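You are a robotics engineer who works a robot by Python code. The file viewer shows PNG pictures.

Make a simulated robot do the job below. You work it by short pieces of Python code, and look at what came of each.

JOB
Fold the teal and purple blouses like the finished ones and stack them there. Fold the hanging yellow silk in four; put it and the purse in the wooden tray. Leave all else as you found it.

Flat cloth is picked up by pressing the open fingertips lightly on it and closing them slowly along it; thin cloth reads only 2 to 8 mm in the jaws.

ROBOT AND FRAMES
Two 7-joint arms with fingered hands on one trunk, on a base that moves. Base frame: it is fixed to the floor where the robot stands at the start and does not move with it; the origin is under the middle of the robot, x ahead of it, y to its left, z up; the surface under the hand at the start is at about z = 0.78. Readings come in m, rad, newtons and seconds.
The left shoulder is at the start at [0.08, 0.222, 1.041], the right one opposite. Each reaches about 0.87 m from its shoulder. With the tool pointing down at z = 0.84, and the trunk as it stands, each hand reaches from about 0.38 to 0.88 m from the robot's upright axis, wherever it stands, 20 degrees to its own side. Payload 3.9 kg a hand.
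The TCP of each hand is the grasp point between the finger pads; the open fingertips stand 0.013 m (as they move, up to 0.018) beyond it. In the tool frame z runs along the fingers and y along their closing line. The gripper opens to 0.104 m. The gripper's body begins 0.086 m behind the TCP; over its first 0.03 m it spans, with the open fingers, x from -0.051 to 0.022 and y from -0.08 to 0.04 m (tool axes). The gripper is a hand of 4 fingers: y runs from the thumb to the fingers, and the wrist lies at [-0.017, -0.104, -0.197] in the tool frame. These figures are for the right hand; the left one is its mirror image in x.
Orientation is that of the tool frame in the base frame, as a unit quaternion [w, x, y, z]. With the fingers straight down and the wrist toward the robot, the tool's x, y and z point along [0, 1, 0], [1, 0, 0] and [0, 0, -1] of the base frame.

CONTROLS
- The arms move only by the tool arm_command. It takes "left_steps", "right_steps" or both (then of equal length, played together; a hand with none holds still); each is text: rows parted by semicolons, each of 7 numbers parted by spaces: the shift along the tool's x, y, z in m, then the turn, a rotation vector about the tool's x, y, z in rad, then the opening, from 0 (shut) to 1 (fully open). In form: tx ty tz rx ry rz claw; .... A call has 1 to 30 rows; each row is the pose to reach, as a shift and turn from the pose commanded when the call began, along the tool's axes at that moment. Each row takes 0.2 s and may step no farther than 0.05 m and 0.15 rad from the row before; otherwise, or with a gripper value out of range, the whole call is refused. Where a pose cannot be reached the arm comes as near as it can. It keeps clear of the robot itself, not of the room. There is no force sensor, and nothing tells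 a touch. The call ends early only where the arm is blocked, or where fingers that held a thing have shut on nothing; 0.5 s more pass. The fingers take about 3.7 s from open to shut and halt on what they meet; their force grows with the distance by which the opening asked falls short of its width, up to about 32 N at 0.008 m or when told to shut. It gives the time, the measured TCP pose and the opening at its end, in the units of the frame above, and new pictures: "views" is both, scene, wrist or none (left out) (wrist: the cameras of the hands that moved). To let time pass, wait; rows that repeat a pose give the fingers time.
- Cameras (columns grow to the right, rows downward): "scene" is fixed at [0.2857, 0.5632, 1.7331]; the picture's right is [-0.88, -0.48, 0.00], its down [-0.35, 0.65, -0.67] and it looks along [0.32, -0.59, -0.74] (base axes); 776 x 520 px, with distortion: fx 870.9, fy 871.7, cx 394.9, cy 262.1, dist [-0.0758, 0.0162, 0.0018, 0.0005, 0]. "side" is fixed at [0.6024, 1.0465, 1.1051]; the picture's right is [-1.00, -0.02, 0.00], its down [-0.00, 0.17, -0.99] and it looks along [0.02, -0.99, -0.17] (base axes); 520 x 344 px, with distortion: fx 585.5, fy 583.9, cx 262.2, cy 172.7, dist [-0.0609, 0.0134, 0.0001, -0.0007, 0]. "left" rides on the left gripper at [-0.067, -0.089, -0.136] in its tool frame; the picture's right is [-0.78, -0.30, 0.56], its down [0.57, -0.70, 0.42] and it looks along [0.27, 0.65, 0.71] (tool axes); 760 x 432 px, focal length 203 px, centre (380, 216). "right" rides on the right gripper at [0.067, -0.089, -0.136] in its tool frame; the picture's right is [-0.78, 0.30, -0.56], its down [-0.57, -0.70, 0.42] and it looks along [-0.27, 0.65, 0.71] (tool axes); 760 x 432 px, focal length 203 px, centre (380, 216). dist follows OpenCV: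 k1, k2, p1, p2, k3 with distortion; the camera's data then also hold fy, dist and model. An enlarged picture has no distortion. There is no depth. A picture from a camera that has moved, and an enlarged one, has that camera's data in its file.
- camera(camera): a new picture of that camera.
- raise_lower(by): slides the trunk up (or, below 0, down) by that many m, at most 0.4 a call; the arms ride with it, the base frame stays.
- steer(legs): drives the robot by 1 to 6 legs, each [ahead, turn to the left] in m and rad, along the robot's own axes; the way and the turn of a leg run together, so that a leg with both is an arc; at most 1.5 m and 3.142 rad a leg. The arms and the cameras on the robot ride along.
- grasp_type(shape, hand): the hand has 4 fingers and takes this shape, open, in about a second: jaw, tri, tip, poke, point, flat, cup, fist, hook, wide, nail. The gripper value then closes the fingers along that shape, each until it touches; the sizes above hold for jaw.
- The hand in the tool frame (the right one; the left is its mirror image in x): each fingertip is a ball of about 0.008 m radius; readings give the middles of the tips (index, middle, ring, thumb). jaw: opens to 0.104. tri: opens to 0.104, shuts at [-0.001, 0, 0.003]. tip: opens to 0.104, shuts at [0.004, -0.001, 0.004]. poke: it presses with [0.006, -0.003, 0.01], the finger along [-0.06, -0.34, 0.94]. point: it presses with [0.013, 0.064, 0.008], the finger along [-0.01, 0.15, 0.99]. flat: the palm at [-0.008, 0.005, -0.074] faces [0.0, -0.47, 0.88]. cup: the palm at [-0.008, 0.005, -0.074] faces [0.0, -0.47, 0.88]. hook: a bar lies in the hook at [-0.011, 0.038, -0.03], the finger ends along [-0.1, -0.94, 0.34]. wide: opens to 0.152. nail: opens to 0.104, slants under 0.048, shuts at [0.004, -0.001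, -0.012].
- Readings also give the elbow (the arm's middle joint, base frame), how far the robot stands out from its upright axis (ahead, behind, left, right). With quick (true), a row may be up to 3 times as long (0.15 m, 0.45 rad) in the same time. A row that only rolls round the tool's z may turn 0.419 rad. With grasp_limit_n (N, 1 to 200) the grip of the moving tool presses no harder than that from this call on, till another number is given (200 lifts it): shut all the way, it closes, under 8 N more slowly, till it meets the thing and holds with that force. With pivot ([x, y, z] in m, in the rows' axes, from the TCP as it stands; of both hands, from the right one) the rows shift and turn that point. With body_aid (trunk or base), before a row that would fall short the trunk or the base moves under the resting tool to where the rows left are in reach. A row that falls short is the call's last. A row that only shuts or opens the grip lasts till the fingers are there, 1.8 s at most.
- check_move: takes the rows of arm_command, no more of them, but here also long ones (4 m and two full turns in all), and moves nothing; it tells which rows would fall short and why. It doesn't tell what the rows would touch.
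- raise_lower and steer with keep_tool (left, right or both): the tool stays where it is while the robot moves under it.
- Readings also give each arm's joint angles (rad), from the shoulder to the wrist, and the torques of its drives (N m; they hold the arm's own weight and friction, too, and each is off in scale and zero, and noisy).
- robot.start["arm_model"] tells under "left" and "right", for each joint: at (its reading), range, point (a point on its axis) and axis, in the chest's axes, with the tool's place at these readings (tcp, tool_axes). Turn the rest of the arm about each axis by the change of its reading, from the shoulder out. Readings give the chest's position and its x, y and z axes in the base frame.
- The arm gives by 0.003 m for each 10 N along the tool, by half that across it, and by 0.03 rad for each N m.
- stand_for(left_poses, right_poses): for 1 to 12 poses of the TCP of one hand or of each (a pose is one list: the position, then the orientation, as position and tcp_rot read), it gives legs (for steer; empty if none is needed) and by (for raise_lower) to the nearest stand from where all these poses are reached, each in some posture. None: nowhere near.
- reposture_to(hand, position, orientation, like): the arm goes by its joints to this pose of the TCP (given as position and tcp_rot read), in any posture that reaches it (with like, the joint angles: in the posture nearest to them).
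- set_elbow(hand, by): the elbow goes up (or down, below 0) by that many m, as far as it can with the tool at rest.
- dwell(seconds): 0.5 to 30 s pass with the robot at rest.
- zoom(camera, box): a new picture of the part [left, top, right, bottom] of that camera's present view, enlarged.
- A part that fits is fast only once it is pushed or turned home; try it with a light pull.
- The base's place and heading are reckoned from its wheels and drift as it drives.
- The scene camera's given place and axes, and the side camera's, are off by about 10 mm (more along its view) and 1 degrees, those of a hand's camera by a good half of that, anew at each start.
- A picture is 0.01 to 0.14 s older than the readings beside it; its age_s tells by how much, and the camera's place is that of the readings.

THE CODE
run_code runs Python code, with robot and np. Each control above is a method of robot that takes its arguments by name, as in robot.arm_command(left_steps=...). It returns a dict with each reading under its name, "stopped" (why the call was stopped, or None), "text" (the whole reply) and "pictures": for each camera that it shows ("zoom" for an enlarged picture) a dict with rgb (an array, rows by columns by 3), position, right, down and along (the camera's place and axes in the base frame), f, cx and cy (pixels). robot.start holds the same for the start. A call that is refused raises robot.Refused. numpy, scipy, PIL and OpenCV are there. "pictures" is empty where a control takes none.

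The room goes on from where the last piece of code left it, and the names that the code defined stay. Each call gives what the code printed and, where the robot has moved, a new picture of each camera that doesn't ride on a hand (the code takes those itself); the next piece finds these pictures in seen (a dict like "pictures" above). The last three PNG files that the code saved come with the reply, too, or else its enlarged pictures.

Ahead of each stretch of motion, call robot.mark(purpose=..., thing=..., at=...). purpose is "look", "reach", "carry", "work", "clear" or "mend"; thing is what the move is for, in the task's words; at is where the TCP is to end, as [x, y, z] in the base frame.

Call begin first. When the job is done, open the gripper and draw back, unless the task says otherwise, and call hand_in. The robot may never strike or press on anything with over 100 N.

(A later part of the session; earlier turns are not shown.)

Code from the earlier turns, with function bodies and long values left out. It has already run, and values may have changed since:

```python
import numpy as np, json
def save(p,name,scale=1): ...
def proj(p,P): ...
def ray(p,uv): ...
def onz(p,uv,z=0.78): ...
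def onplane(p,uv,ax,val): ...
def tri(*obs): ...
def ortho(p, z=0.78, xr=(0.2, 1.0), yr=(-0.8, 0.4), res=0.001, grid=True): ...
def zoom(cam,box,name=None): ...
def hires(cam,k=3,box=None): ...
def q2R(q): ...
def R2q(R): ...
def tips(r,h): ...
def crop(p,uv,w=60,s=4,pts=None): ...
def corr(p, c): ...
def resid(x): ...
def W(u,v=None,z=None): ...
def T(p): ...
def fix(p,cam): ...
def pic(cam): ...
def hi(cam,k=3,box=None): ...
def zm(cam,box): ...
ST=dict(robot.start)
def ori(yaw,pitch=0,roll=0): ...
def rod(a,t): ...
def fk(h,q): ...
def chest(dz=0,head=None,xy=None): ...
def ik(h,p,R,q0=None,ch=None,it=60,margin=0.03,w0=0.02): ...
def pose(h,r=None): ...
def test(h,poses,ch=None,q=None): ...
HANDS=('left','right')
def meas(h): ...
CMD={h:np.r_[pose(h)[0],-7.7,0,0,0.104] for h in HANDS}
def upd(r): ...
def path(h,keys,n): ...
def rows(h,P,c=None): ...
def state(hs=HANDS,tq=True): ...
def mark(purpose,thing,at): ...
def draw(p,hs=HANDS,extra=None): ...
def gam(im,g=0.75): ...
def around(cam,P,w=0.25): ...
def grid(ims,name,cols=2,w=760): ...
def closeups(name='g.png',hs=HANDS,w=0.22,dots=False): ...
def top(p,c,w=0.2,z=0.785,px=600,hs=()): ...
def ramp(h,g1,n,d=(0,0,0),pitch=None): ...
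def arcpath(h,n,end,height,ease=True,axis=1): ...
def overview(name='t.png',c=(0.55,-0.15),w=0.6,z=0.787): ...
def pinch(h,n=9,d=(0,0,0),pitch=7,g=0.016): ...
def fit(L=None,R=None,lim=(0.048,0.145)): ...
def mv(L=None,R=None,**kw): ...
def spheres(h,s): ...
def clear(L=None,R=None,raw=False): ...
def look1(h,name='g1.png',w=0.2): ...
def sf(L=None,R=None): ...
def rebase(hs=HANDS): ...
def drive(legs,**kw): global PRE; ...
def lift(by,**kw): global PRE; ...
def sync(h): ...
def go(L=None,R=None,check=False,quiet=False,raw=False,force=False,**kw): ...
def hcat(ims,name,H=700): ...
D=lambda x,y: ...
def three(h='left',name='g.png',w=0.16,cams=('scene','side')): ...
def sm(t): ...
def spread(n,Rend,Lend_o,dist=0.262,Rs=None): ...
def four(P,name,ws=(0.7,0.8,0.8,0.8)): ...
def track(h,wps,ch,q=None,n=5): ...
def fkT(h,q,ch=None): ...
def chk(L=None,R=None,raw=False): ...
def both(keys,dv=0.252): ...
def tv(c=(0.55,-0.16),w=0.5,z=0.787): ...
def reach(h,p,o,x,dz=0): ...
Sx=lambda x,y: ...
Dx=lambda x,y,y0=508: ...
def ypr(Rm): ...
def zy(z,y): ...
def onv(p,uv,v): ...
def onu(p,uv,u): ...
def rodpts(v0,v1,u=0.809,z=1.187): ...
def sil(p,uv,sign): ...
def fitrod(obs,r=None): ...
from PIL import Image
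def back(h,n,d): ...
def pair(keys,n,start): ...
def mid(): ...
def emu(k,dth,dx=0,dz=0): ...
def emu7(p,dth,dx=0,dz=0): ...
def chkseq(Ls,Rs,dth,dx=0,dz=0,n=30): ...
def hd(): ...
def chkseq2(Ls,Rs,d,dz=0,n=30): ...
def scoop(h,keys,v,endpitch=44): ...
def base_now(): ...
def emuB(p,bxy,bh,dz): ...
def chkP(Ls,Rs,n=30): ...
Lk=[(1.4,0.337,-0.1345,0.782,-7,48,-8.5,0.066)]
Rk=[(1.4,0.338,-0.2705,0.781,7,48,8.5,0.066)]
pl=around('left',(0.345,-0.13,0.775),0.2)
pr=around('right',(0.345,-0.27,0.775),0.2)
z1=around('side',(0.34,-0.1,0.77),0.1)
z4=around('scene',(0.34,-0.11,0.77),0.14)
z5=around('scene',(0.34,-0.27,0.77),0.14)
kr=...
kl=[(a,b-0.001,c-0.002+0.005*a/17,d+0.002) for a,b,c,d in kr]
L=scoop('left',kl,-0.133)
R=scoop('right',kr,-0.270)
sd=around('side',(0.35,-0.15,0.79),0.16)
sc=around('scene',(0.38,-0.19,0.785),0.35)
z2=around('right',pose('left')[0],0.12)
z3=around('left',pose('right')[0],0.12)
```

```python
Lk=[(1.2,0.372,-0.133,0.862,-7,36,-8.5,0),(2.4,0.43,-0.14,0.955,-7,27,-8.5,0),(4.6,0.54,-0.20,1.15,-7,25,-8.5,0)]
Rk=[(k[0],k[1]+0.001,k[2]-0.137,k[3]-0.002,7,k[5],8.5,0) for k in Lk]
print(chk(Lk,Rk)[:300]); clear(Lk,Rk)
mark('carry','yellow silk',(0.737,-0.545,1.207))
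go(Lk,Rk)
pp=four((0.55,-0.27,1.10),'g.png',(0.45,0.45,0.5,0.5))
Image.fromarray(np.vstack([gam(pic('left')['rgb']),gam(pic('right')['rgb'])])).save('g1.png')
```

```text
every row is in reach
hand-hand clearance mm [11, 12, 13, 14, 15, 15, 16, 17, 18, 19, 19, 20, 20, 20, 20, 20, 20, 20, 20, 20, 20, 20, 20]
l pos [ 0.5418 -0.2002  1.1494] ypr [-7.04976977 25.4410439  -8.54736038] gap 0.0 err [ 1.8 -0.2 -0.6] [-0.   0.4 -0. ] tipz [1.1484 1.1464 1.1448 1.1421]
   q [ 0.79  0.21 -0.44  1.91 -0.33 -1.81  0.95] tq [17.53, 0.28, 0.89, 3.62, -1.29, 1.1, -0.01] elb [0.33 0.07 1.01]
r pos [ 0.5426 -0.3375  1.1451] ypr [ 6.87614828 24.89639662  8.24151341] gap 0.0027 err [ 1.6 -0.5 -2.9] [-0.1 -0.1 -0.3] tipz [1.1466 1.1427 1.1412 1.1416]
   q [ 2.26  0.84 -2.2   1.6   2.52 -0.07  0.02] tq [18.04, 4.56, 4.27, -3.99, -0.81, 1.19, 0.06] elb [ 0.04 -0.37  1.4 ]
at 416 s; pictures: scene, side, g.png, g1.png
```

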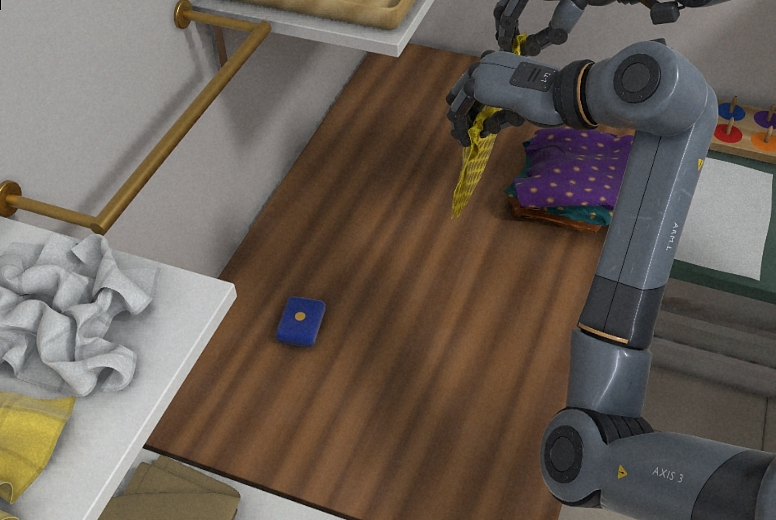

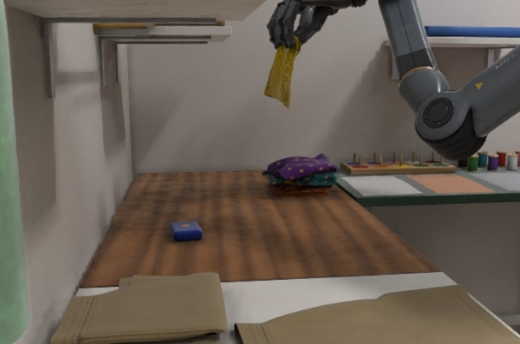

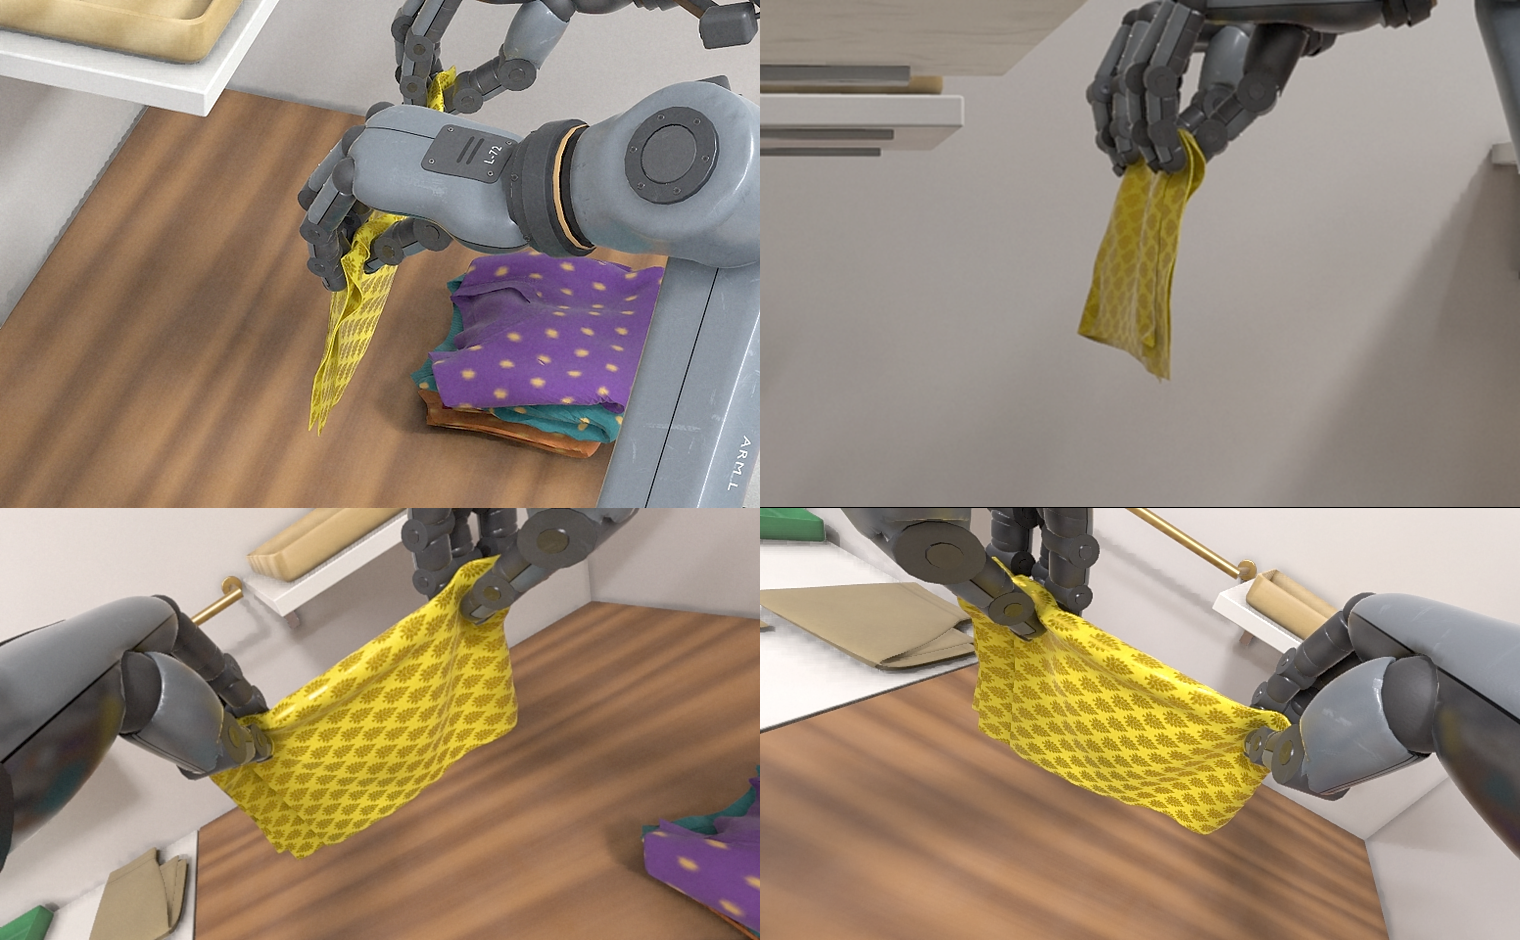

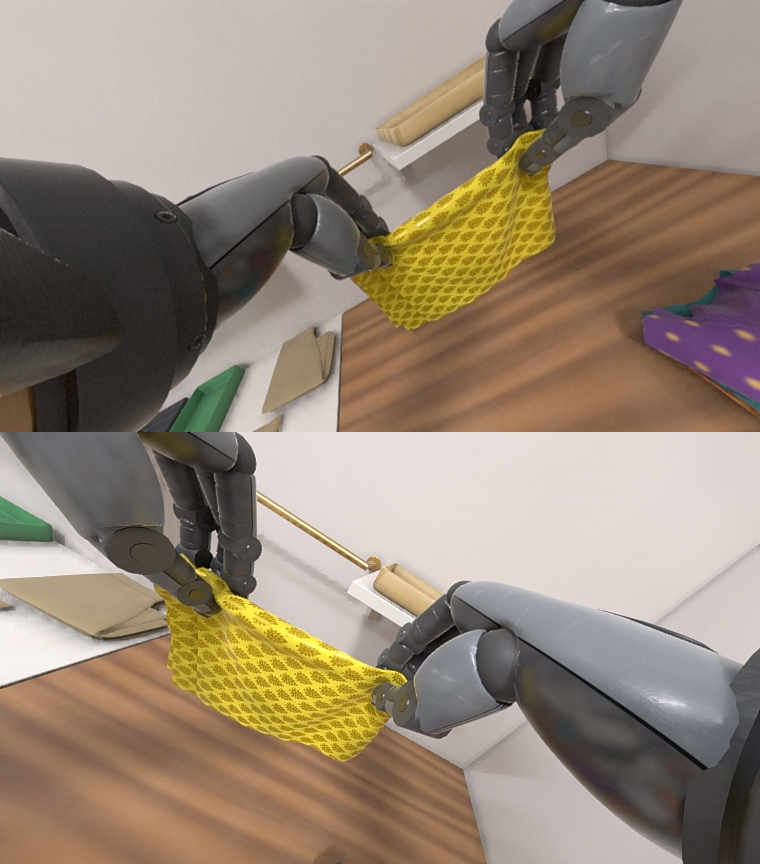

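```python
def fakecam(h,s,P=None,w=None):
    mx=1 if h=='right' else -1; R=ori(*s[3:6]); pos=np.array(s[:3])+R@[0.067*mx,-0.089,-0.136]
    cur=pic(h); p0,R0=pose(h)
    p={k:R@R0.T@cur[k] for k in ('right','down','along')}; p.update(position=np.array(s[:3])+R@R0.T@(cur['position']-p0),f=cur['f'],cx=cur['cx'],cy=cur['cy'])
    if P is not None:
        c=proj(p,P)[0]; d=np.dot(np.array(P)-p['position'],p['along']); Wd,H=760,432
        hw=min(Wd/2,p['f']*w/d/2); hh=hw*H/Wd; cx=np.clip(c[0],hw,Wd-hw); cy=np.clip(c[1],hh,H-hh); k=Wd/2/hw
        p.update(f=p['f']*k,cx=(p['cx']-(cx-hw))*k,cy=(p['cy']-(cy-hh))*k)
    return p
fl=fakecam('left',[0.4202,-0.1344,0.8101,-2.98,-33.1,-9.01],(0.39,-0.19,0.8),0.4); fr=fakecam('right',[0.421,-0.2722,0.8066,3.08,-32.98,8.63],(0.39,-0.19,0.8),0.4)
X,res=tri((fl,(442,375)),(fr,(329,346))); print('light',X,res)
o,a=base_now(); Ra=np.array([[np.cos(np.radians(a)),np.sin(np.radians(a))],[-np.sin(np.radians(a)),np.cos(np.radians(a))]])
rel=lambda P:(Ra@(np.array(P)[:2]-o)).round(3)
for z in (X[2],0.15):
    print('z',z,'L',[rel(onz(fl,uv,z)) for uv in ((420,314),(470,340),(494,400),(496,430),(281,400),(281,430))])
    print('   R',[rel(onz(fr,uv,z)) for uv in ((200,236),(130,255),(93,300),(372,345),(330,392),(240,430))])
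ps=pic('scene'); print('green leg foot',onz(ps,(583,491),0.0).round(3))
f2=fakecam('left',[0.3511,-0.1339,0.8442,-7.0,30.1,-8.67]); f3=fakecam('right',[0.3519,-0.2714,0.842,6.74,29.86,8.32])
print('R cam, leg by left end',[onz(f3,uv,z).round(3) for uv,z in (((25,190),0.7),((60,190),0.7),((70,230),0.0),((85,238),0.0))])
f4=fakecam('right',[0.3345,-0.2728,0.9346,6.48,-2.25,8.87],(0.39,-0.19,0.85),0.5); f5=fakecam('left',[0.3345,-0.1344,0.939,-6.73,-2.02,-8.74],(0.39,-0.19,0.85),0.5)
print('left legs feet',[onz(f4,uv,0).round(3) for uv in ((222,342),(228,335),(190,327))],'green leg',[onz(f5,uv,0).round(3) for uv in ((620,370),(610,358))])
```

```text
light [ 0.0111 -0.1437  0.2642] [0.001 0.001]
z 0.2642 L [array([ 0.265, -0.089]), array([ 0.213, -0.173]), array([ 0.103, -0.2  ]), array([ 0.049, -0.197]), array([0.099, 0.204]), array([0.039, 0.21 ])]
   R [array([0.007, 0.197]), array([-0.112,  0.204]), array([-0.19 ,  0.144]), array([ 0.228, -0.148]), array([ 0.121, -0.205]), array([-0.05, -0.2 ])]
z 0.15 L [array([ 0.227, -0.115]), array([ 0.167, -0.212]), array([ 0.039, -0.244]), array([-0.023, -0.24 ]), array([0.034, 0.224]), array([-0.035,  0.231])]
   R [array([-0.081,  0.224]), array([-0.219,  0.232]), array([-0.31 ,  0.163]), array([ 0.177, -0.177]), array([ 0.052, -0.243]), array([-0.147, -0.237])]
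green leg foot [ 0.313 -0.453  0.   ]
R cam, leg by left end [array([0.379, 0.051, 0.7  ]), array([0.396, 0.043, 0.7  ]), array([0.837, 0.689, 0.   ]), array([0.834, 0.627, 0.   ])]
left legs feet [array([0.386, 0.064, 0.   ]), array([0.405, 0.066, 0.   ]), array([0.377, 0.14 , 0.   ])] green leg [array([ 0.294, -0.446,  0.   ]), array([ 0.32, -0.45,  0.  ])]
at 416 s; pictures: none, as the robot has not moved
```

```python
mark('carry','yellow silk',(0.737,-0.545,1.207))
lift(0.2)
r=drive([[0.225,0]])
print(r['text'][-600:])
Image.fromarray(np.vstack([gam(hi('left',2)['rgb'])[:, :],gam(hi('right',2)['rgb'])])).save('g1.png')
```

```text
None [-0.0578, 0.0245, 1.3887]
l pos [ 0.5423 -0.1998  1.3482] ypr [-7.04976977 25.4410439  -8.54736038] gap 0.0 err [ 1.8 -0.2 -0.6] [-0.   0.4 -0. ] tipz [1.3472 1.3452 1.3436 1.3409]
   q [ 0.79  0.21 -0.44  1.91 -0.33 -1.81  0.95] tq [18.59, 1.09, 1.63, 3.34, -1.17, 0.88, -0.12] elb [0.33 0.07 1.21]
r pos [ 0.5431 -0.3382  1.3436] ypr [ 6.9125621  24.91919686  8.39773466] gap 0.0027 err [ 1.6 -0.5 -2.9] [-0.1 -0.1 -0.1] tipz [1.3452 1.3412 1.3397 1.3401]
   q [ 2.25  0.85 -2.2   1.61  2.45 -0.06  0.07] tq [18.17, 5.06, 4.73, -4.39, -0.94, 1.02, 0.07] elb [ 0.04 -0.37  1.6 ]
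None [0.1566, -0.0759, -0.421] [0.1601, -0.0743, 1.3887]
l pos [ 0.7453 -0.3267  1.3473] ypr [-6.88402784 24.74225492 -8.39560713] gap 0.0 err [ 1.8 -0.2 -0.6] [-0.  -0.3  0.1] tipz [1.3462 1.3442 1.3428 1.3401]
   q [ 0.79  0.2  -0.44  1.91 -0.33 -1.82  0.95] tq [18.44, 1.48, 1.41, 3.21, -1.23, 0.93, -0.11] elb [ 0.53 -0.05  1.21]
r pos [ 0.7468 -0.4648  1.3431] ypr [ 6.9053951  24.76125999  8.42033824] gap 0.0027 err [ 1.6 -0.5 -2.9] [-0.1 -0.2 -0.1] tipz [1.3446 1.3406 1.3391 1.3396]
   q [ 2.25  0.85 -2.19  1.61  2.45 -0.06  0.07] tq [17.44, 4.9, 4.78, -4.34, -1.05, 1.03, 0.03] elb [ 0.25 -0.5   1.6 ]
ight_finger_gap: 0.0027
right_shape: jaw
right_fingertips: [[0.0071, 0.0077, 0.003], [-0.0112, 0.0041, 0.0028], [-0.0297, 0.0018, 0.0004], [0.0006, -0.0069, 0.0008]]
right_joint angles: [2.25, 0.848, -2.194, 1.613, 2.454, -0.059, 0.072]
right_joint torques: [17.44, 4.9, 4.78, -4.34, -1.05, 1.03, 0.03]
right_elbow: [0.3101, -0.4629, 1.602]
trunk travel left (down, up): [-0.841, 0.099]
robot x, y, heading: [0.1566, -0.0759, -0.421]
stands out: [0.75, 0.24, 0.31, 0.37]
chest position: [0.1601, -0.0743, 1.3887]
chest axes: [[0.9125, -0.4092, -0.0022], [0.4092, 0.9125, 0.0], [0.0021, -0.0009, 1.0]]
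at 422 s; pictures: scene, side, g1.png
```

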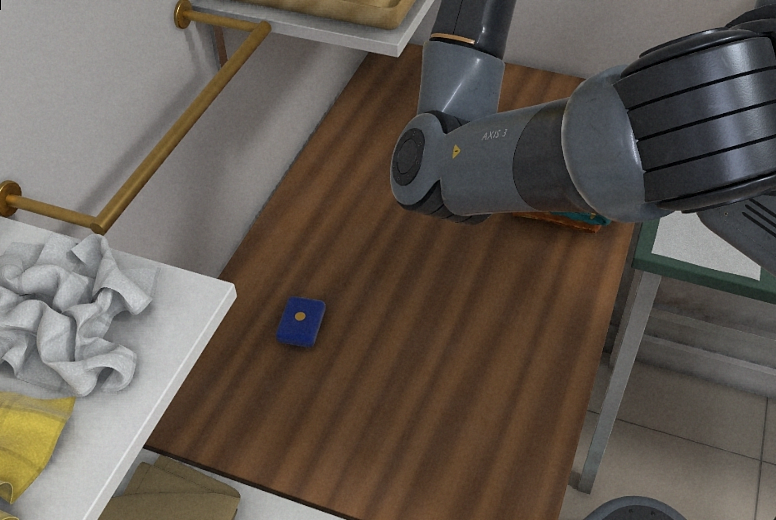

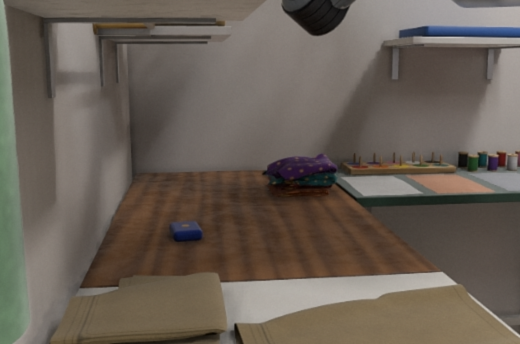

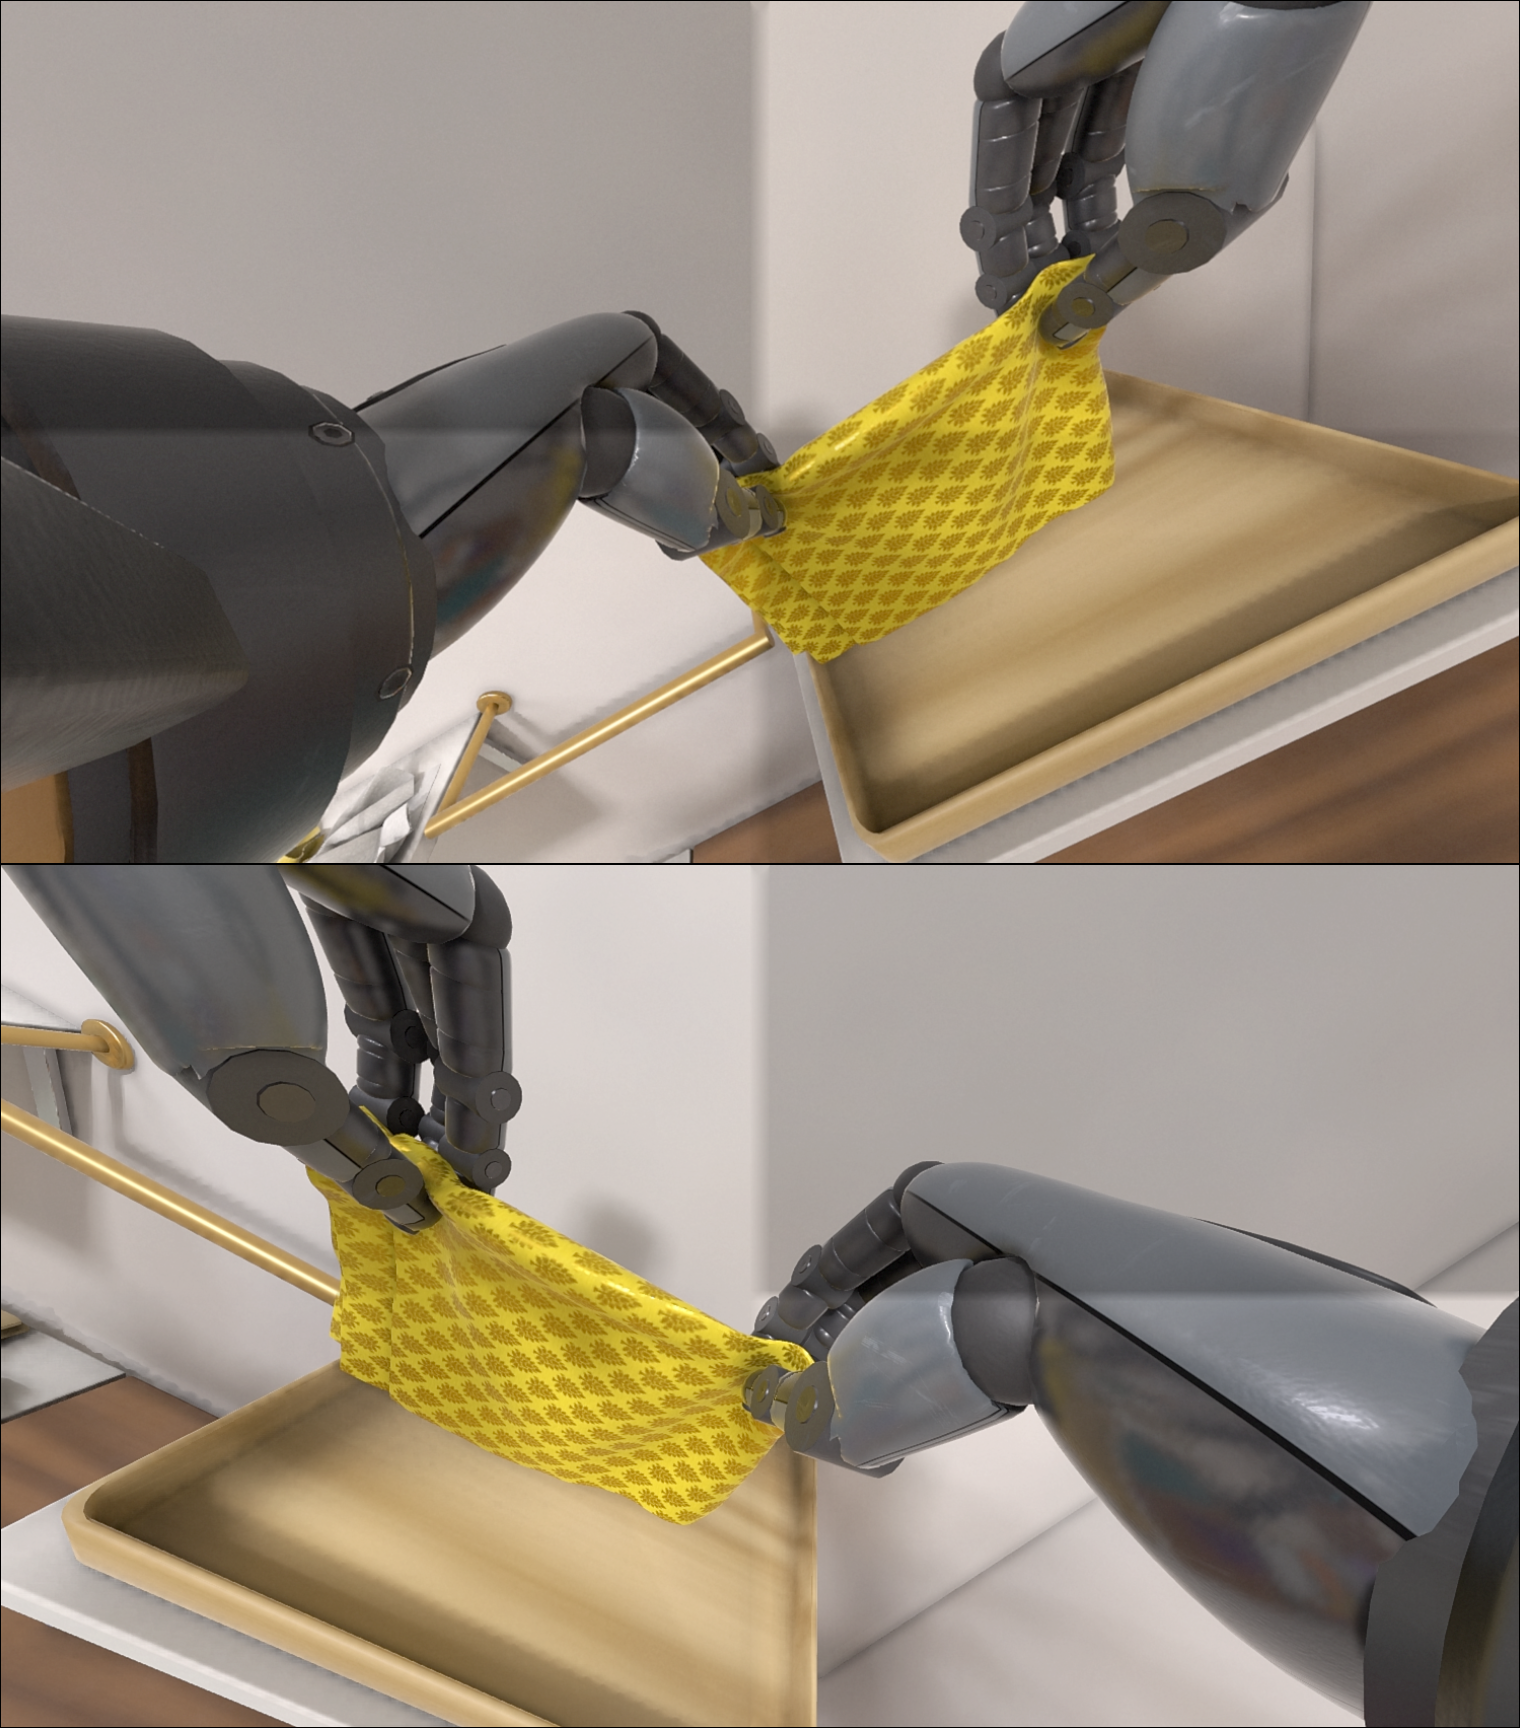

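```python
pl=hi('left',2); pr=hi('right',2)
print('rim inner near-left',tri((pl,(872,832)),(pr,(85,1515-864))))
print('silk BL',tri((pl,(790,653)),(pr,(331,1336-864))),'BR',tri((pl,(1113,485)),(pr,(690,1524-864))))
a=top(pl,(0.78,-0.43),0.4,1.205,760); b=top(pr,(0.78,-0.43),0.4,1.205,760)
Image.fromarray(np.hstack([a,b])).save('g1.png')
print(base_now())
```

```text
rim inner near-left (array([ 0.6757, -0.2908,  1.215 ]), array([0.0017, 0.0017]))
silk BL (array([ 0.7581, -0.2788,  1.2318]), array([0.0023, 0.0023])) BR (array([ 0.7499, -0.4777,  1.2406]), array([0.0001, 0.0001]))
(array([ 0.14501842, -0.09619786]), np.float64(-31.821523175007655))
at 422 s; pictures: g1.png
```

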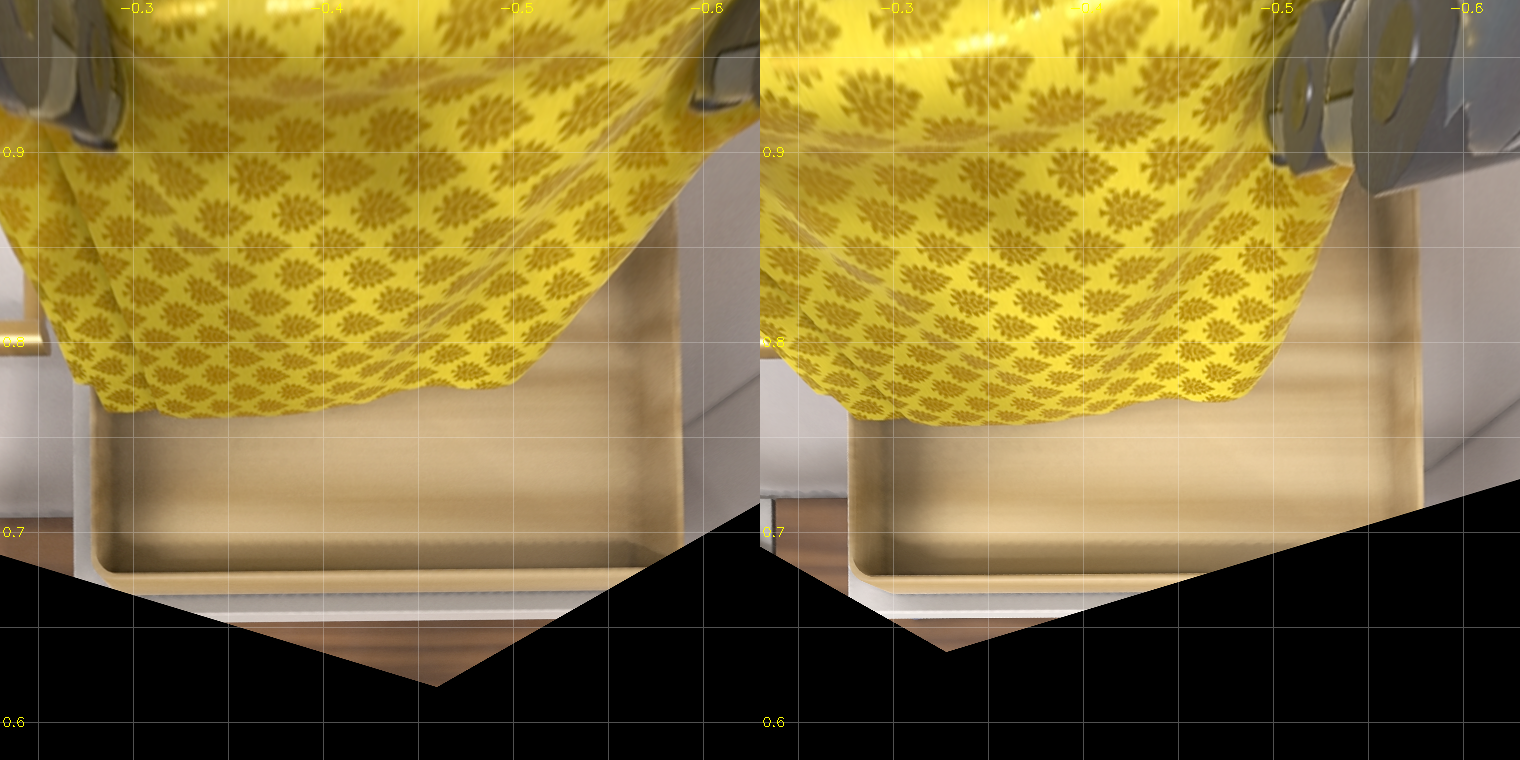

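```python
Lk=[(1.2,0.805,-0.385,1.342,-7,25,-8.5,0),(2.2,0.838,-0.4015,1.322,-7,25,-8.5,0),(3.0,0.817,-0.4015,1.294,-7,27,-8.5,0),(3.8,0.773,-0.4015,1.259,-7,31,-8.5,0),(4.8,0.735,-0.4015,1.237,-7,35,-8.5,0)]
Rk=[(k[0],k[1]+0.001,k[2]-0.1375,k[3]-0.001,7,k[5],8.5,0) for k in Lk]
print(chk(Lk,Rk)[:300]); clear(Lk,Rk)
for h,k in (('left',Lk),('right',Rk)):
    S,rr=spheres(h,np.array(k[1][1:])); print(h,'max u',(S[:,0]+rr).max().round(3))
    S,rr=spheres(h,np.array(k[-1][1:])); print(h,'lowest',(S[:,2]-rr).min().round(4))
    q=None
    for kk in k:
        q,e,pts=ik(h,np.array(kk[1:4]),ori(*kk[4:7]),q,None); print(h[0],'e %.3f'%e,q.round(2),'elb',pts[3].round(2),'wr',pts[5].round(2))
```

```text
every row is in reach
hand-hand clearance mm [21, 21, 21, 21, 21, 21, 21, 21, 21, 21, 21, 21, 21, 20, 20, 20, 19, 19, 18, 18, 17, 17, 17, 16]
left max u 0.865
left lowest 1.221
l e 0.000 [ 0.94  0.19 -0.42  1.57 -0.28 -1.63  1.02] elb [ 0.55 -0.08  1.24] wr [ 0.63 -0.33  1.47]
l e 0.000 [ 0.97  0.19 -0.43  1.42 -0.26 -1.51  1.06] elb [ 0.55 -0.09  1.25] wr [ 0.67 -0.34  1.45]
l e 0.000 [ 0.87  0.18 -0.48  1.49 -0.34 -1.5   1.11] elb [ 0.54 -0.08  1.23] wr [ 0.64 -0.34  1.42]
l e 0.000 [ 0.74  0.17 -0.6   1.6  -0.49 -1.51  1.21] elb [ 0.52 -0.06  1.19] wr [ 0.59 -0.34  1.37]
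l e 0.000 [ 0.65  0.16 -0.7   1.66 -0.62 -1.53  1.29] elb [ 0.5  -0.05  1.17] wr [ 0.54 -0.35  1.33]
right max u 0.866
right lowest 1.22
r e 0.000 [ 1.87  0.78 -1.77  1.17  2.31 -0.36 -0.1 ] elb [ 0.29 -0.53  1.52] wr [ 0.63 -0.58  1.47]
r e 0.000 [ 1.73  0.61 -1.58  0.85  2.29 -0.5  -0.26] elb [ 0.33 -0.51  1.47] wr [ 0.67 -0.6   1.45]
r e 0.000 [ 1.73  0.74 -1.67  1.09  2.29 -0.32 -0.21] elb [ 0.3  -0.54  1.48] wr [ 0.64 -0.6   1.42]
r e 0.000 [ 1.75  0.91 -1.83  1.41  2.29 -0.05 -0.17] elb [ 0.26 -0.56  1.49] wr [ 0.59 -0.6   1.37]
r e 0.000 [ 1.75  1.02 -1.91  1.61  2.29  0.14 -0.2 ] elb [ 0.23 -0.58  1.49] wr [ 0.54 -0.59  1.33]
at 422 s; pictures: scene, side
```

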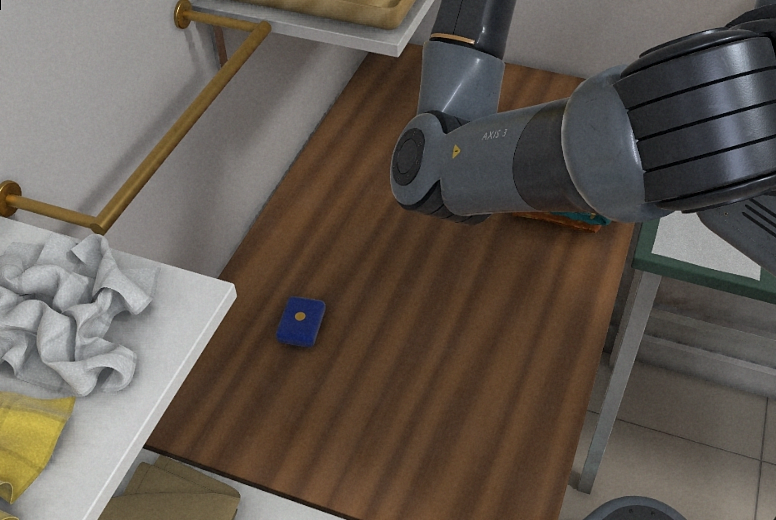

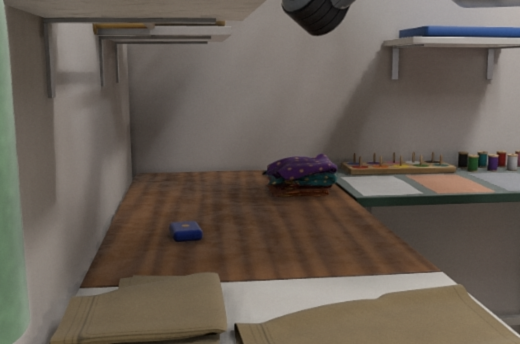

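```python
go(Lk[:4],Rk[:4])
pl=hi('left',2); pr=hi('right',2)
Image.fromarray(np.vstack([gam(pl['rgb']),gam(pr['rgb'])])).save('g1.png')
```

```text
l pos [ 0.7725 -0.4003  1.2598] ypr [-7.12243413 30.88746859 -8.57469369] gap 0.0 err [-0.5  1.2  0.8] [-0.1 -0.1 -0.1] tipz [1.26   1.2576 1.2553 1.2519]
   q [ 0.76  0.21 -0.63  1.61 -0.44 -1.53  1.24] tq [19.29, 0.33, 2.62, 4.33, -1.5, 0.48, -0.19] elb [ 0.53 -0.05  1.2 ]
r pos [ 0.7724 -0.5389  1.2562] ypr [ 6.7309279  30.86267673  8.21691755] gap 0.0027 err [-1.6  0.1 -1.8] [-0.3 -0.1 -0.3] tipz [1.2586 1.2543 1.2525 1.2521]
   q [ 1.76  0.9  -1.85  1.4   2.37 -0.05 -0.23] tq [19.79, 6.14, 6.13, -2.84, -0.99, 1.03, 0.06] elb [ 0.26 -0.56  1.49]
at 427 s; pictures: scene, side, g1.png
```

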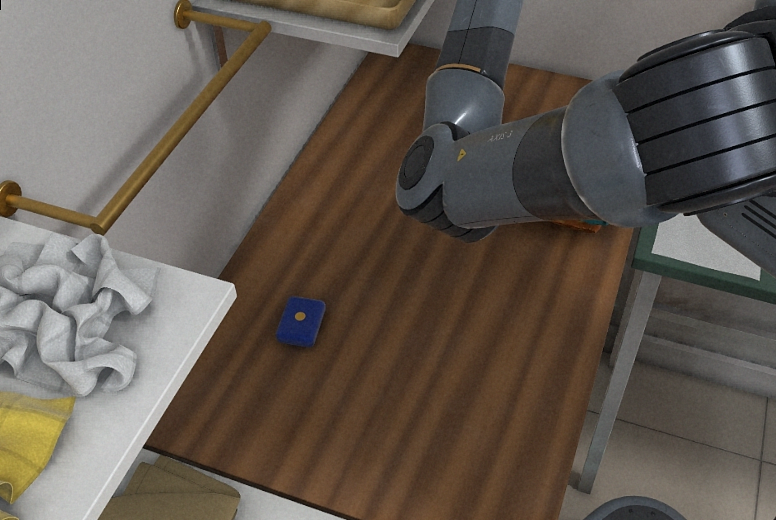

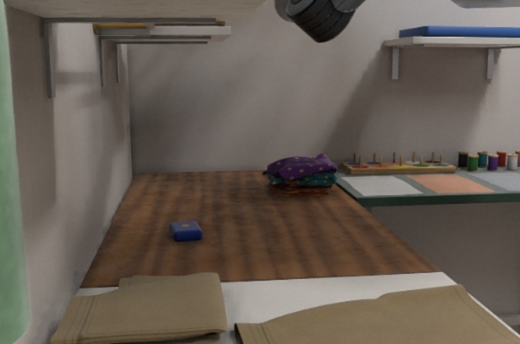

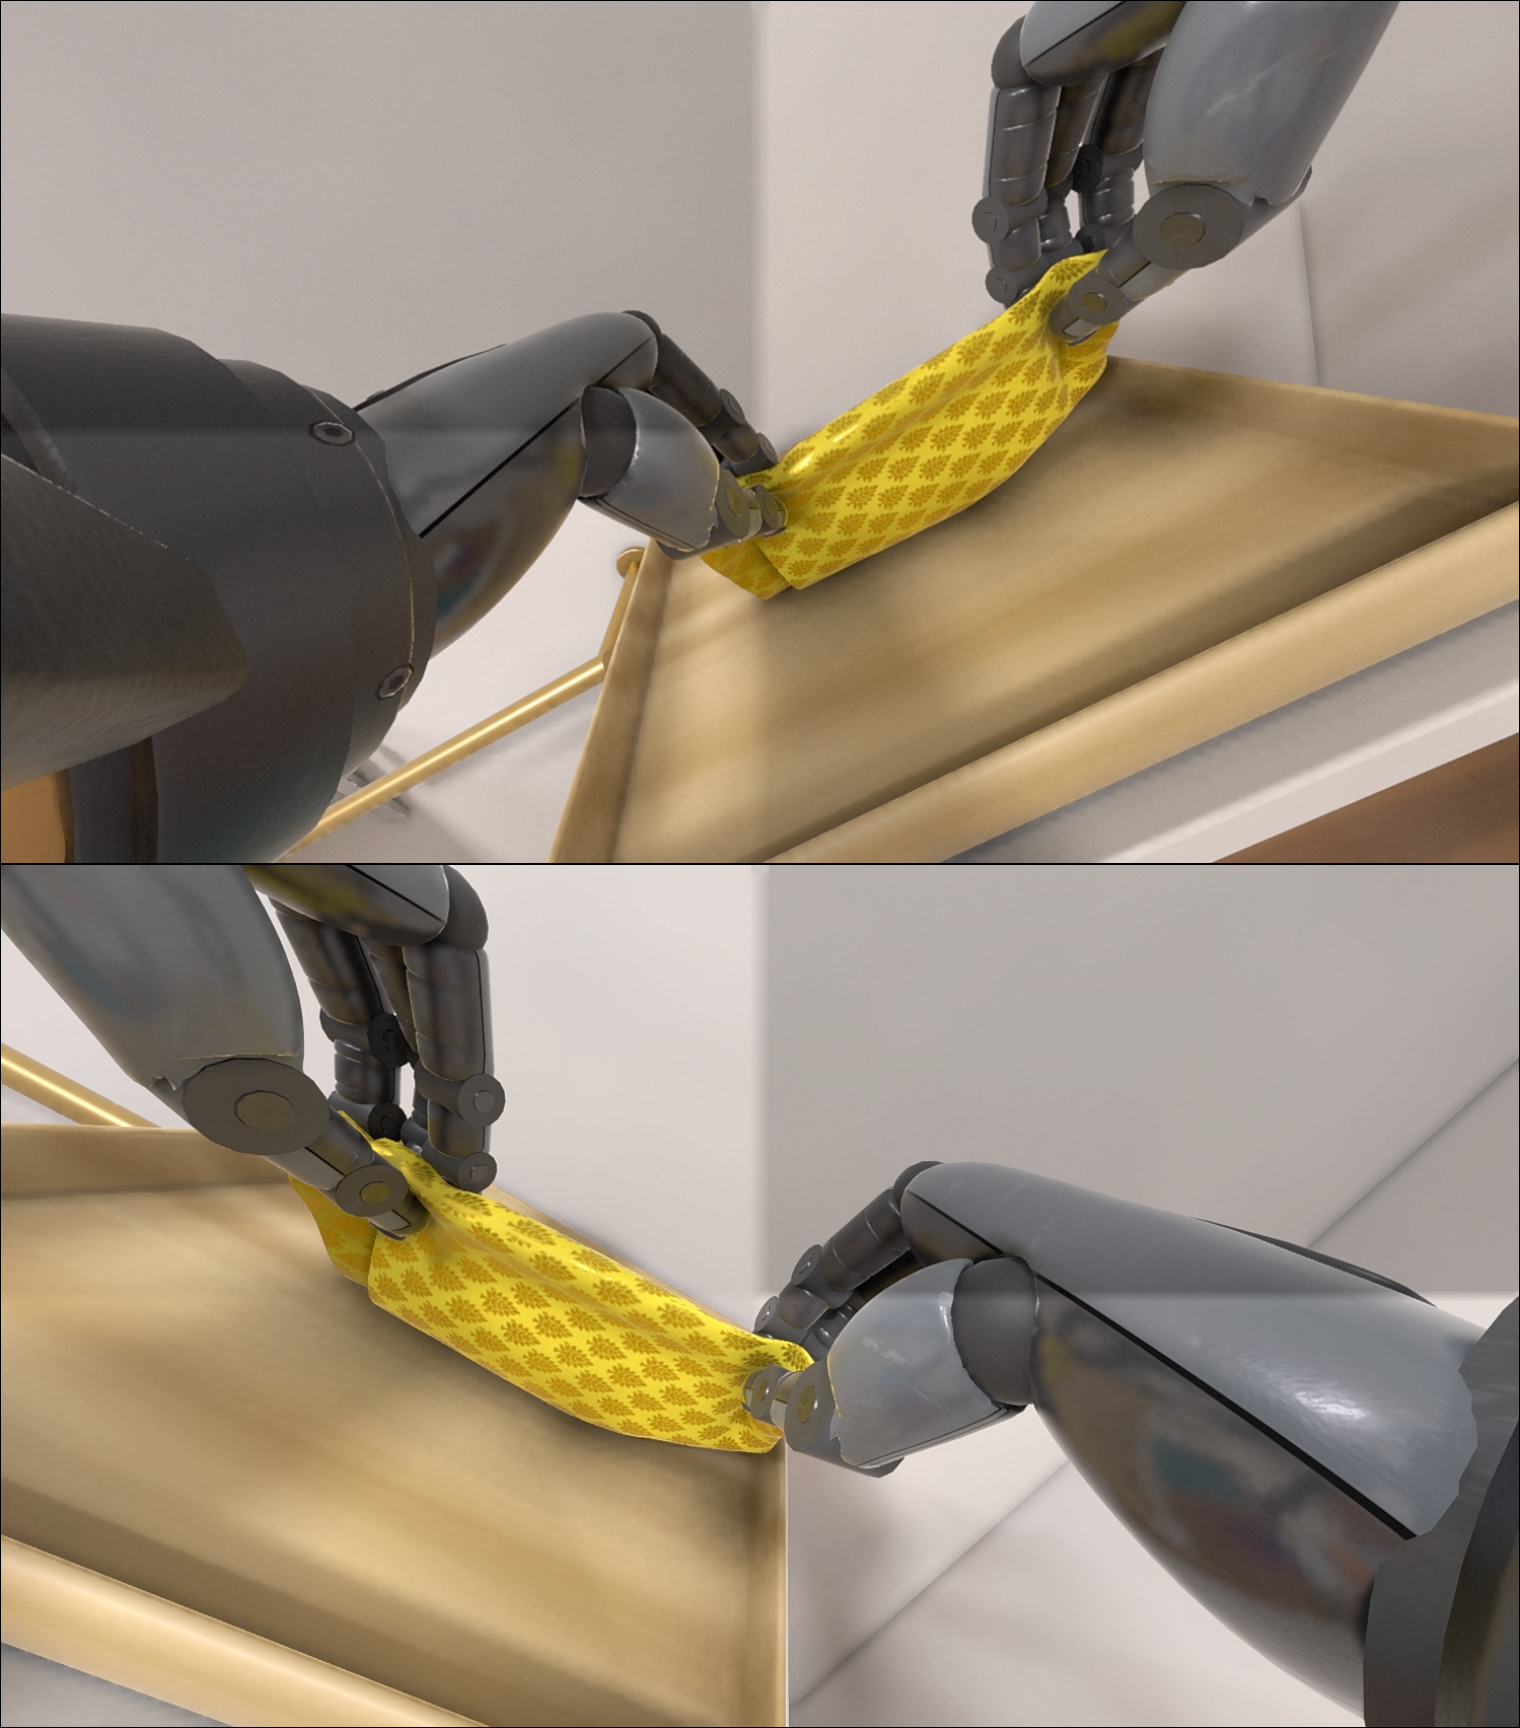

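```python
a=top(pl,(0.76,-0.43),0.36,1.214,760); b=top(pr,(0.76,-0.43),0.36,1.214,760)
Image.fromarray(np.hstack([a,b])).save('g1.png')
for z in (1.205,1.21,1.215,1.22):
    print(z,'L: front in',onz(pl,(1100,685),z).round(4),'left out',onz(pl,(580,760),z).round(4),'right out',onz(pl,(1400,398),z).round(4),'| R: front in',onz(pr,(200,1625-864),z).round(4),'left out',onz(pr,(60,1125-864),z).round(4),'right out',onz(pr,(787,1600-864),z).round(4))
print(pl['position'],pr['position'])
```

```text
1.205 L: front in [ 0.6875 -0.465   1.205 ] left out [ 0.7443 -0.27    1.205 ] right out [ 0.7225 -0.5956  1.205 ] | R: front in [ 0.6782 -0.4512  1.205 ] left out [ 0.7757 -0.2696  1.205 ] right out [ 0.7338 -0.5785  1.205 ]
1.21 L: front in [ 0.6848 -0.4639  1.21  ] left out [ 0.7395 -0.2761  1.21  ] right out [ 0.7185 -0.5896  1.21  ] | R: front in [ 0.6764 -0.4532  1.21  ] left out [ 0.7701 -0.2788  1.21  ] right out [ 0.7298 -0.5755  1.21  ]
1.215 L: front in [ 0.6821 -0.4627  1.215 ] left out [ 0.7347 -0.2822  1.215 ] right out [ 0.7145 -0.5835  1.215 ] | R: front in [ 0.6747 -0.4552  1.215 ] left out [ 0.7645 -0.2881  1.215 ] right out [ 0.7259 -0.5724  1.215 ]
1.22 L: front in [ 0.6794 -0.4615  1.22  ] left out [ 0.7299 -0.2883  1.22  ] right out [ 0.7104 -0.5775  1.22  ] | R: front in [ 0.673  -0.4572  1.22  ] left out [ 0.7589 -0.2973  1.22  ] right out [ 0.722  -0.5694  1.22  ]
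[ 0.61491341 -0.43371681  1.33930206] [ 0.63480832 -0.50169865  1.33078008]
at 427 s; pictures: g1.png
```

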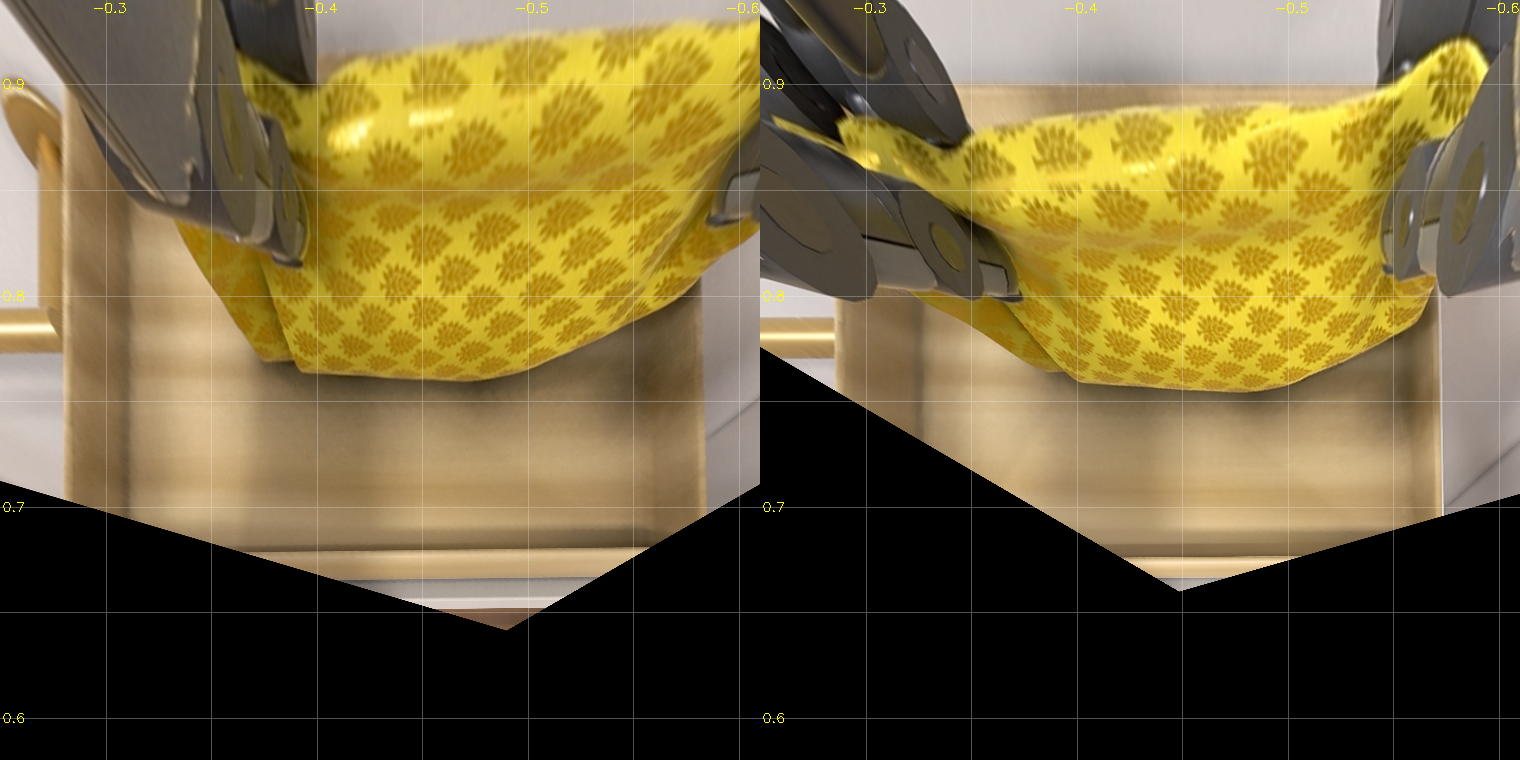

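```python
Lk=[(1.2,0.735,-0.4015,1.236,-7,35,-8.5,0),(1.8,0.728,-0.4015,1.239,-7,35,-8.5,0.012),(2.6,0.708,-0.4015,1.25,-7,33,-8.5,0.028),(3.8,0.68,-0.385,1.31,-7,22,-6,0.04)]
Rk=[(1.2,0.735,-0.539,1.233,7,35,8.5,0),(1.8,0.728,-0.539,1.236,7,35,8.5,0.012),(2.6,0.708,-0.539,1.247,7,33,8.5,0.028),(3.8,0.675,-0.545,1.31,5,22,6,0.04)]
print(chk(Lk,Rk)[:300]); clear(Lk,Rk)
go(Lk[:1],Rk[:1],quiet=True)
mark('clear','yellow silk',Rk[-1][1:4])
go([(k[0]-1.2,)+k[1:] for k in Lk[1:]],[(k[0]-1.2,)+k[1:] for k in Rk[1:]])
pl=hi('left',2); pr=hi('right',2)
Image.fromarray(np.vstack([gam(pl['rgb']),gam(pr['rgb'])])).save('g1.png')
a=top(pl,(0.77,-0.43),0.36,1.195,760); b=top(pr,(0.77,-0.43),0.36,1.19,760)
Image.fromarray(np.hstack([a,b])).save('g.png')
```

```text
every row is in reach
hand-hand clearance mm [18, 18, 17, 17, 17, 17, 17, 17, 17, 17, 17, 17, 18, 19, 22, 25, 28, 30, 31]
l pos [ 0.6786 -0.3842  1.3104] ypr [-7.08360327 21.76120313 -5.81385268] gap 0.0395 err [-1.4  0.8  0.4] [-0.1 -0.2  0.2] tipz [1.3172 1.3159 1.3162 1.2972]
   q [ 0.84  0.13 -0.64  1.82 -0.33 -1.92  1.11] tq [18.19, -1.3, 1.76, 3.21, -1.34, 0.65, -0.15] elb [ 0.52 -0.08  1.21]
r pos [ 0.6736 -0.5455  1.3088] ypr [ 5.01389451 21.83096263  5.84578528] gap 0.0397 err [-1.4 -0.5 -1.2] [ 0.  -0.2 -0.2] tipz [1.3161 1.3148 1.3152 1.2956]
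   q [ 2.21  1.1  -2.24  1.74  2.46 -0.12 -0.14] tq [17.11, 0.49, 5.34, -3.7, -0.76, 0.99, 0.02] elb [ 0.19 -0.54  1.59]
at 431 s; pictures: scene, side, g1.png, g.png
```

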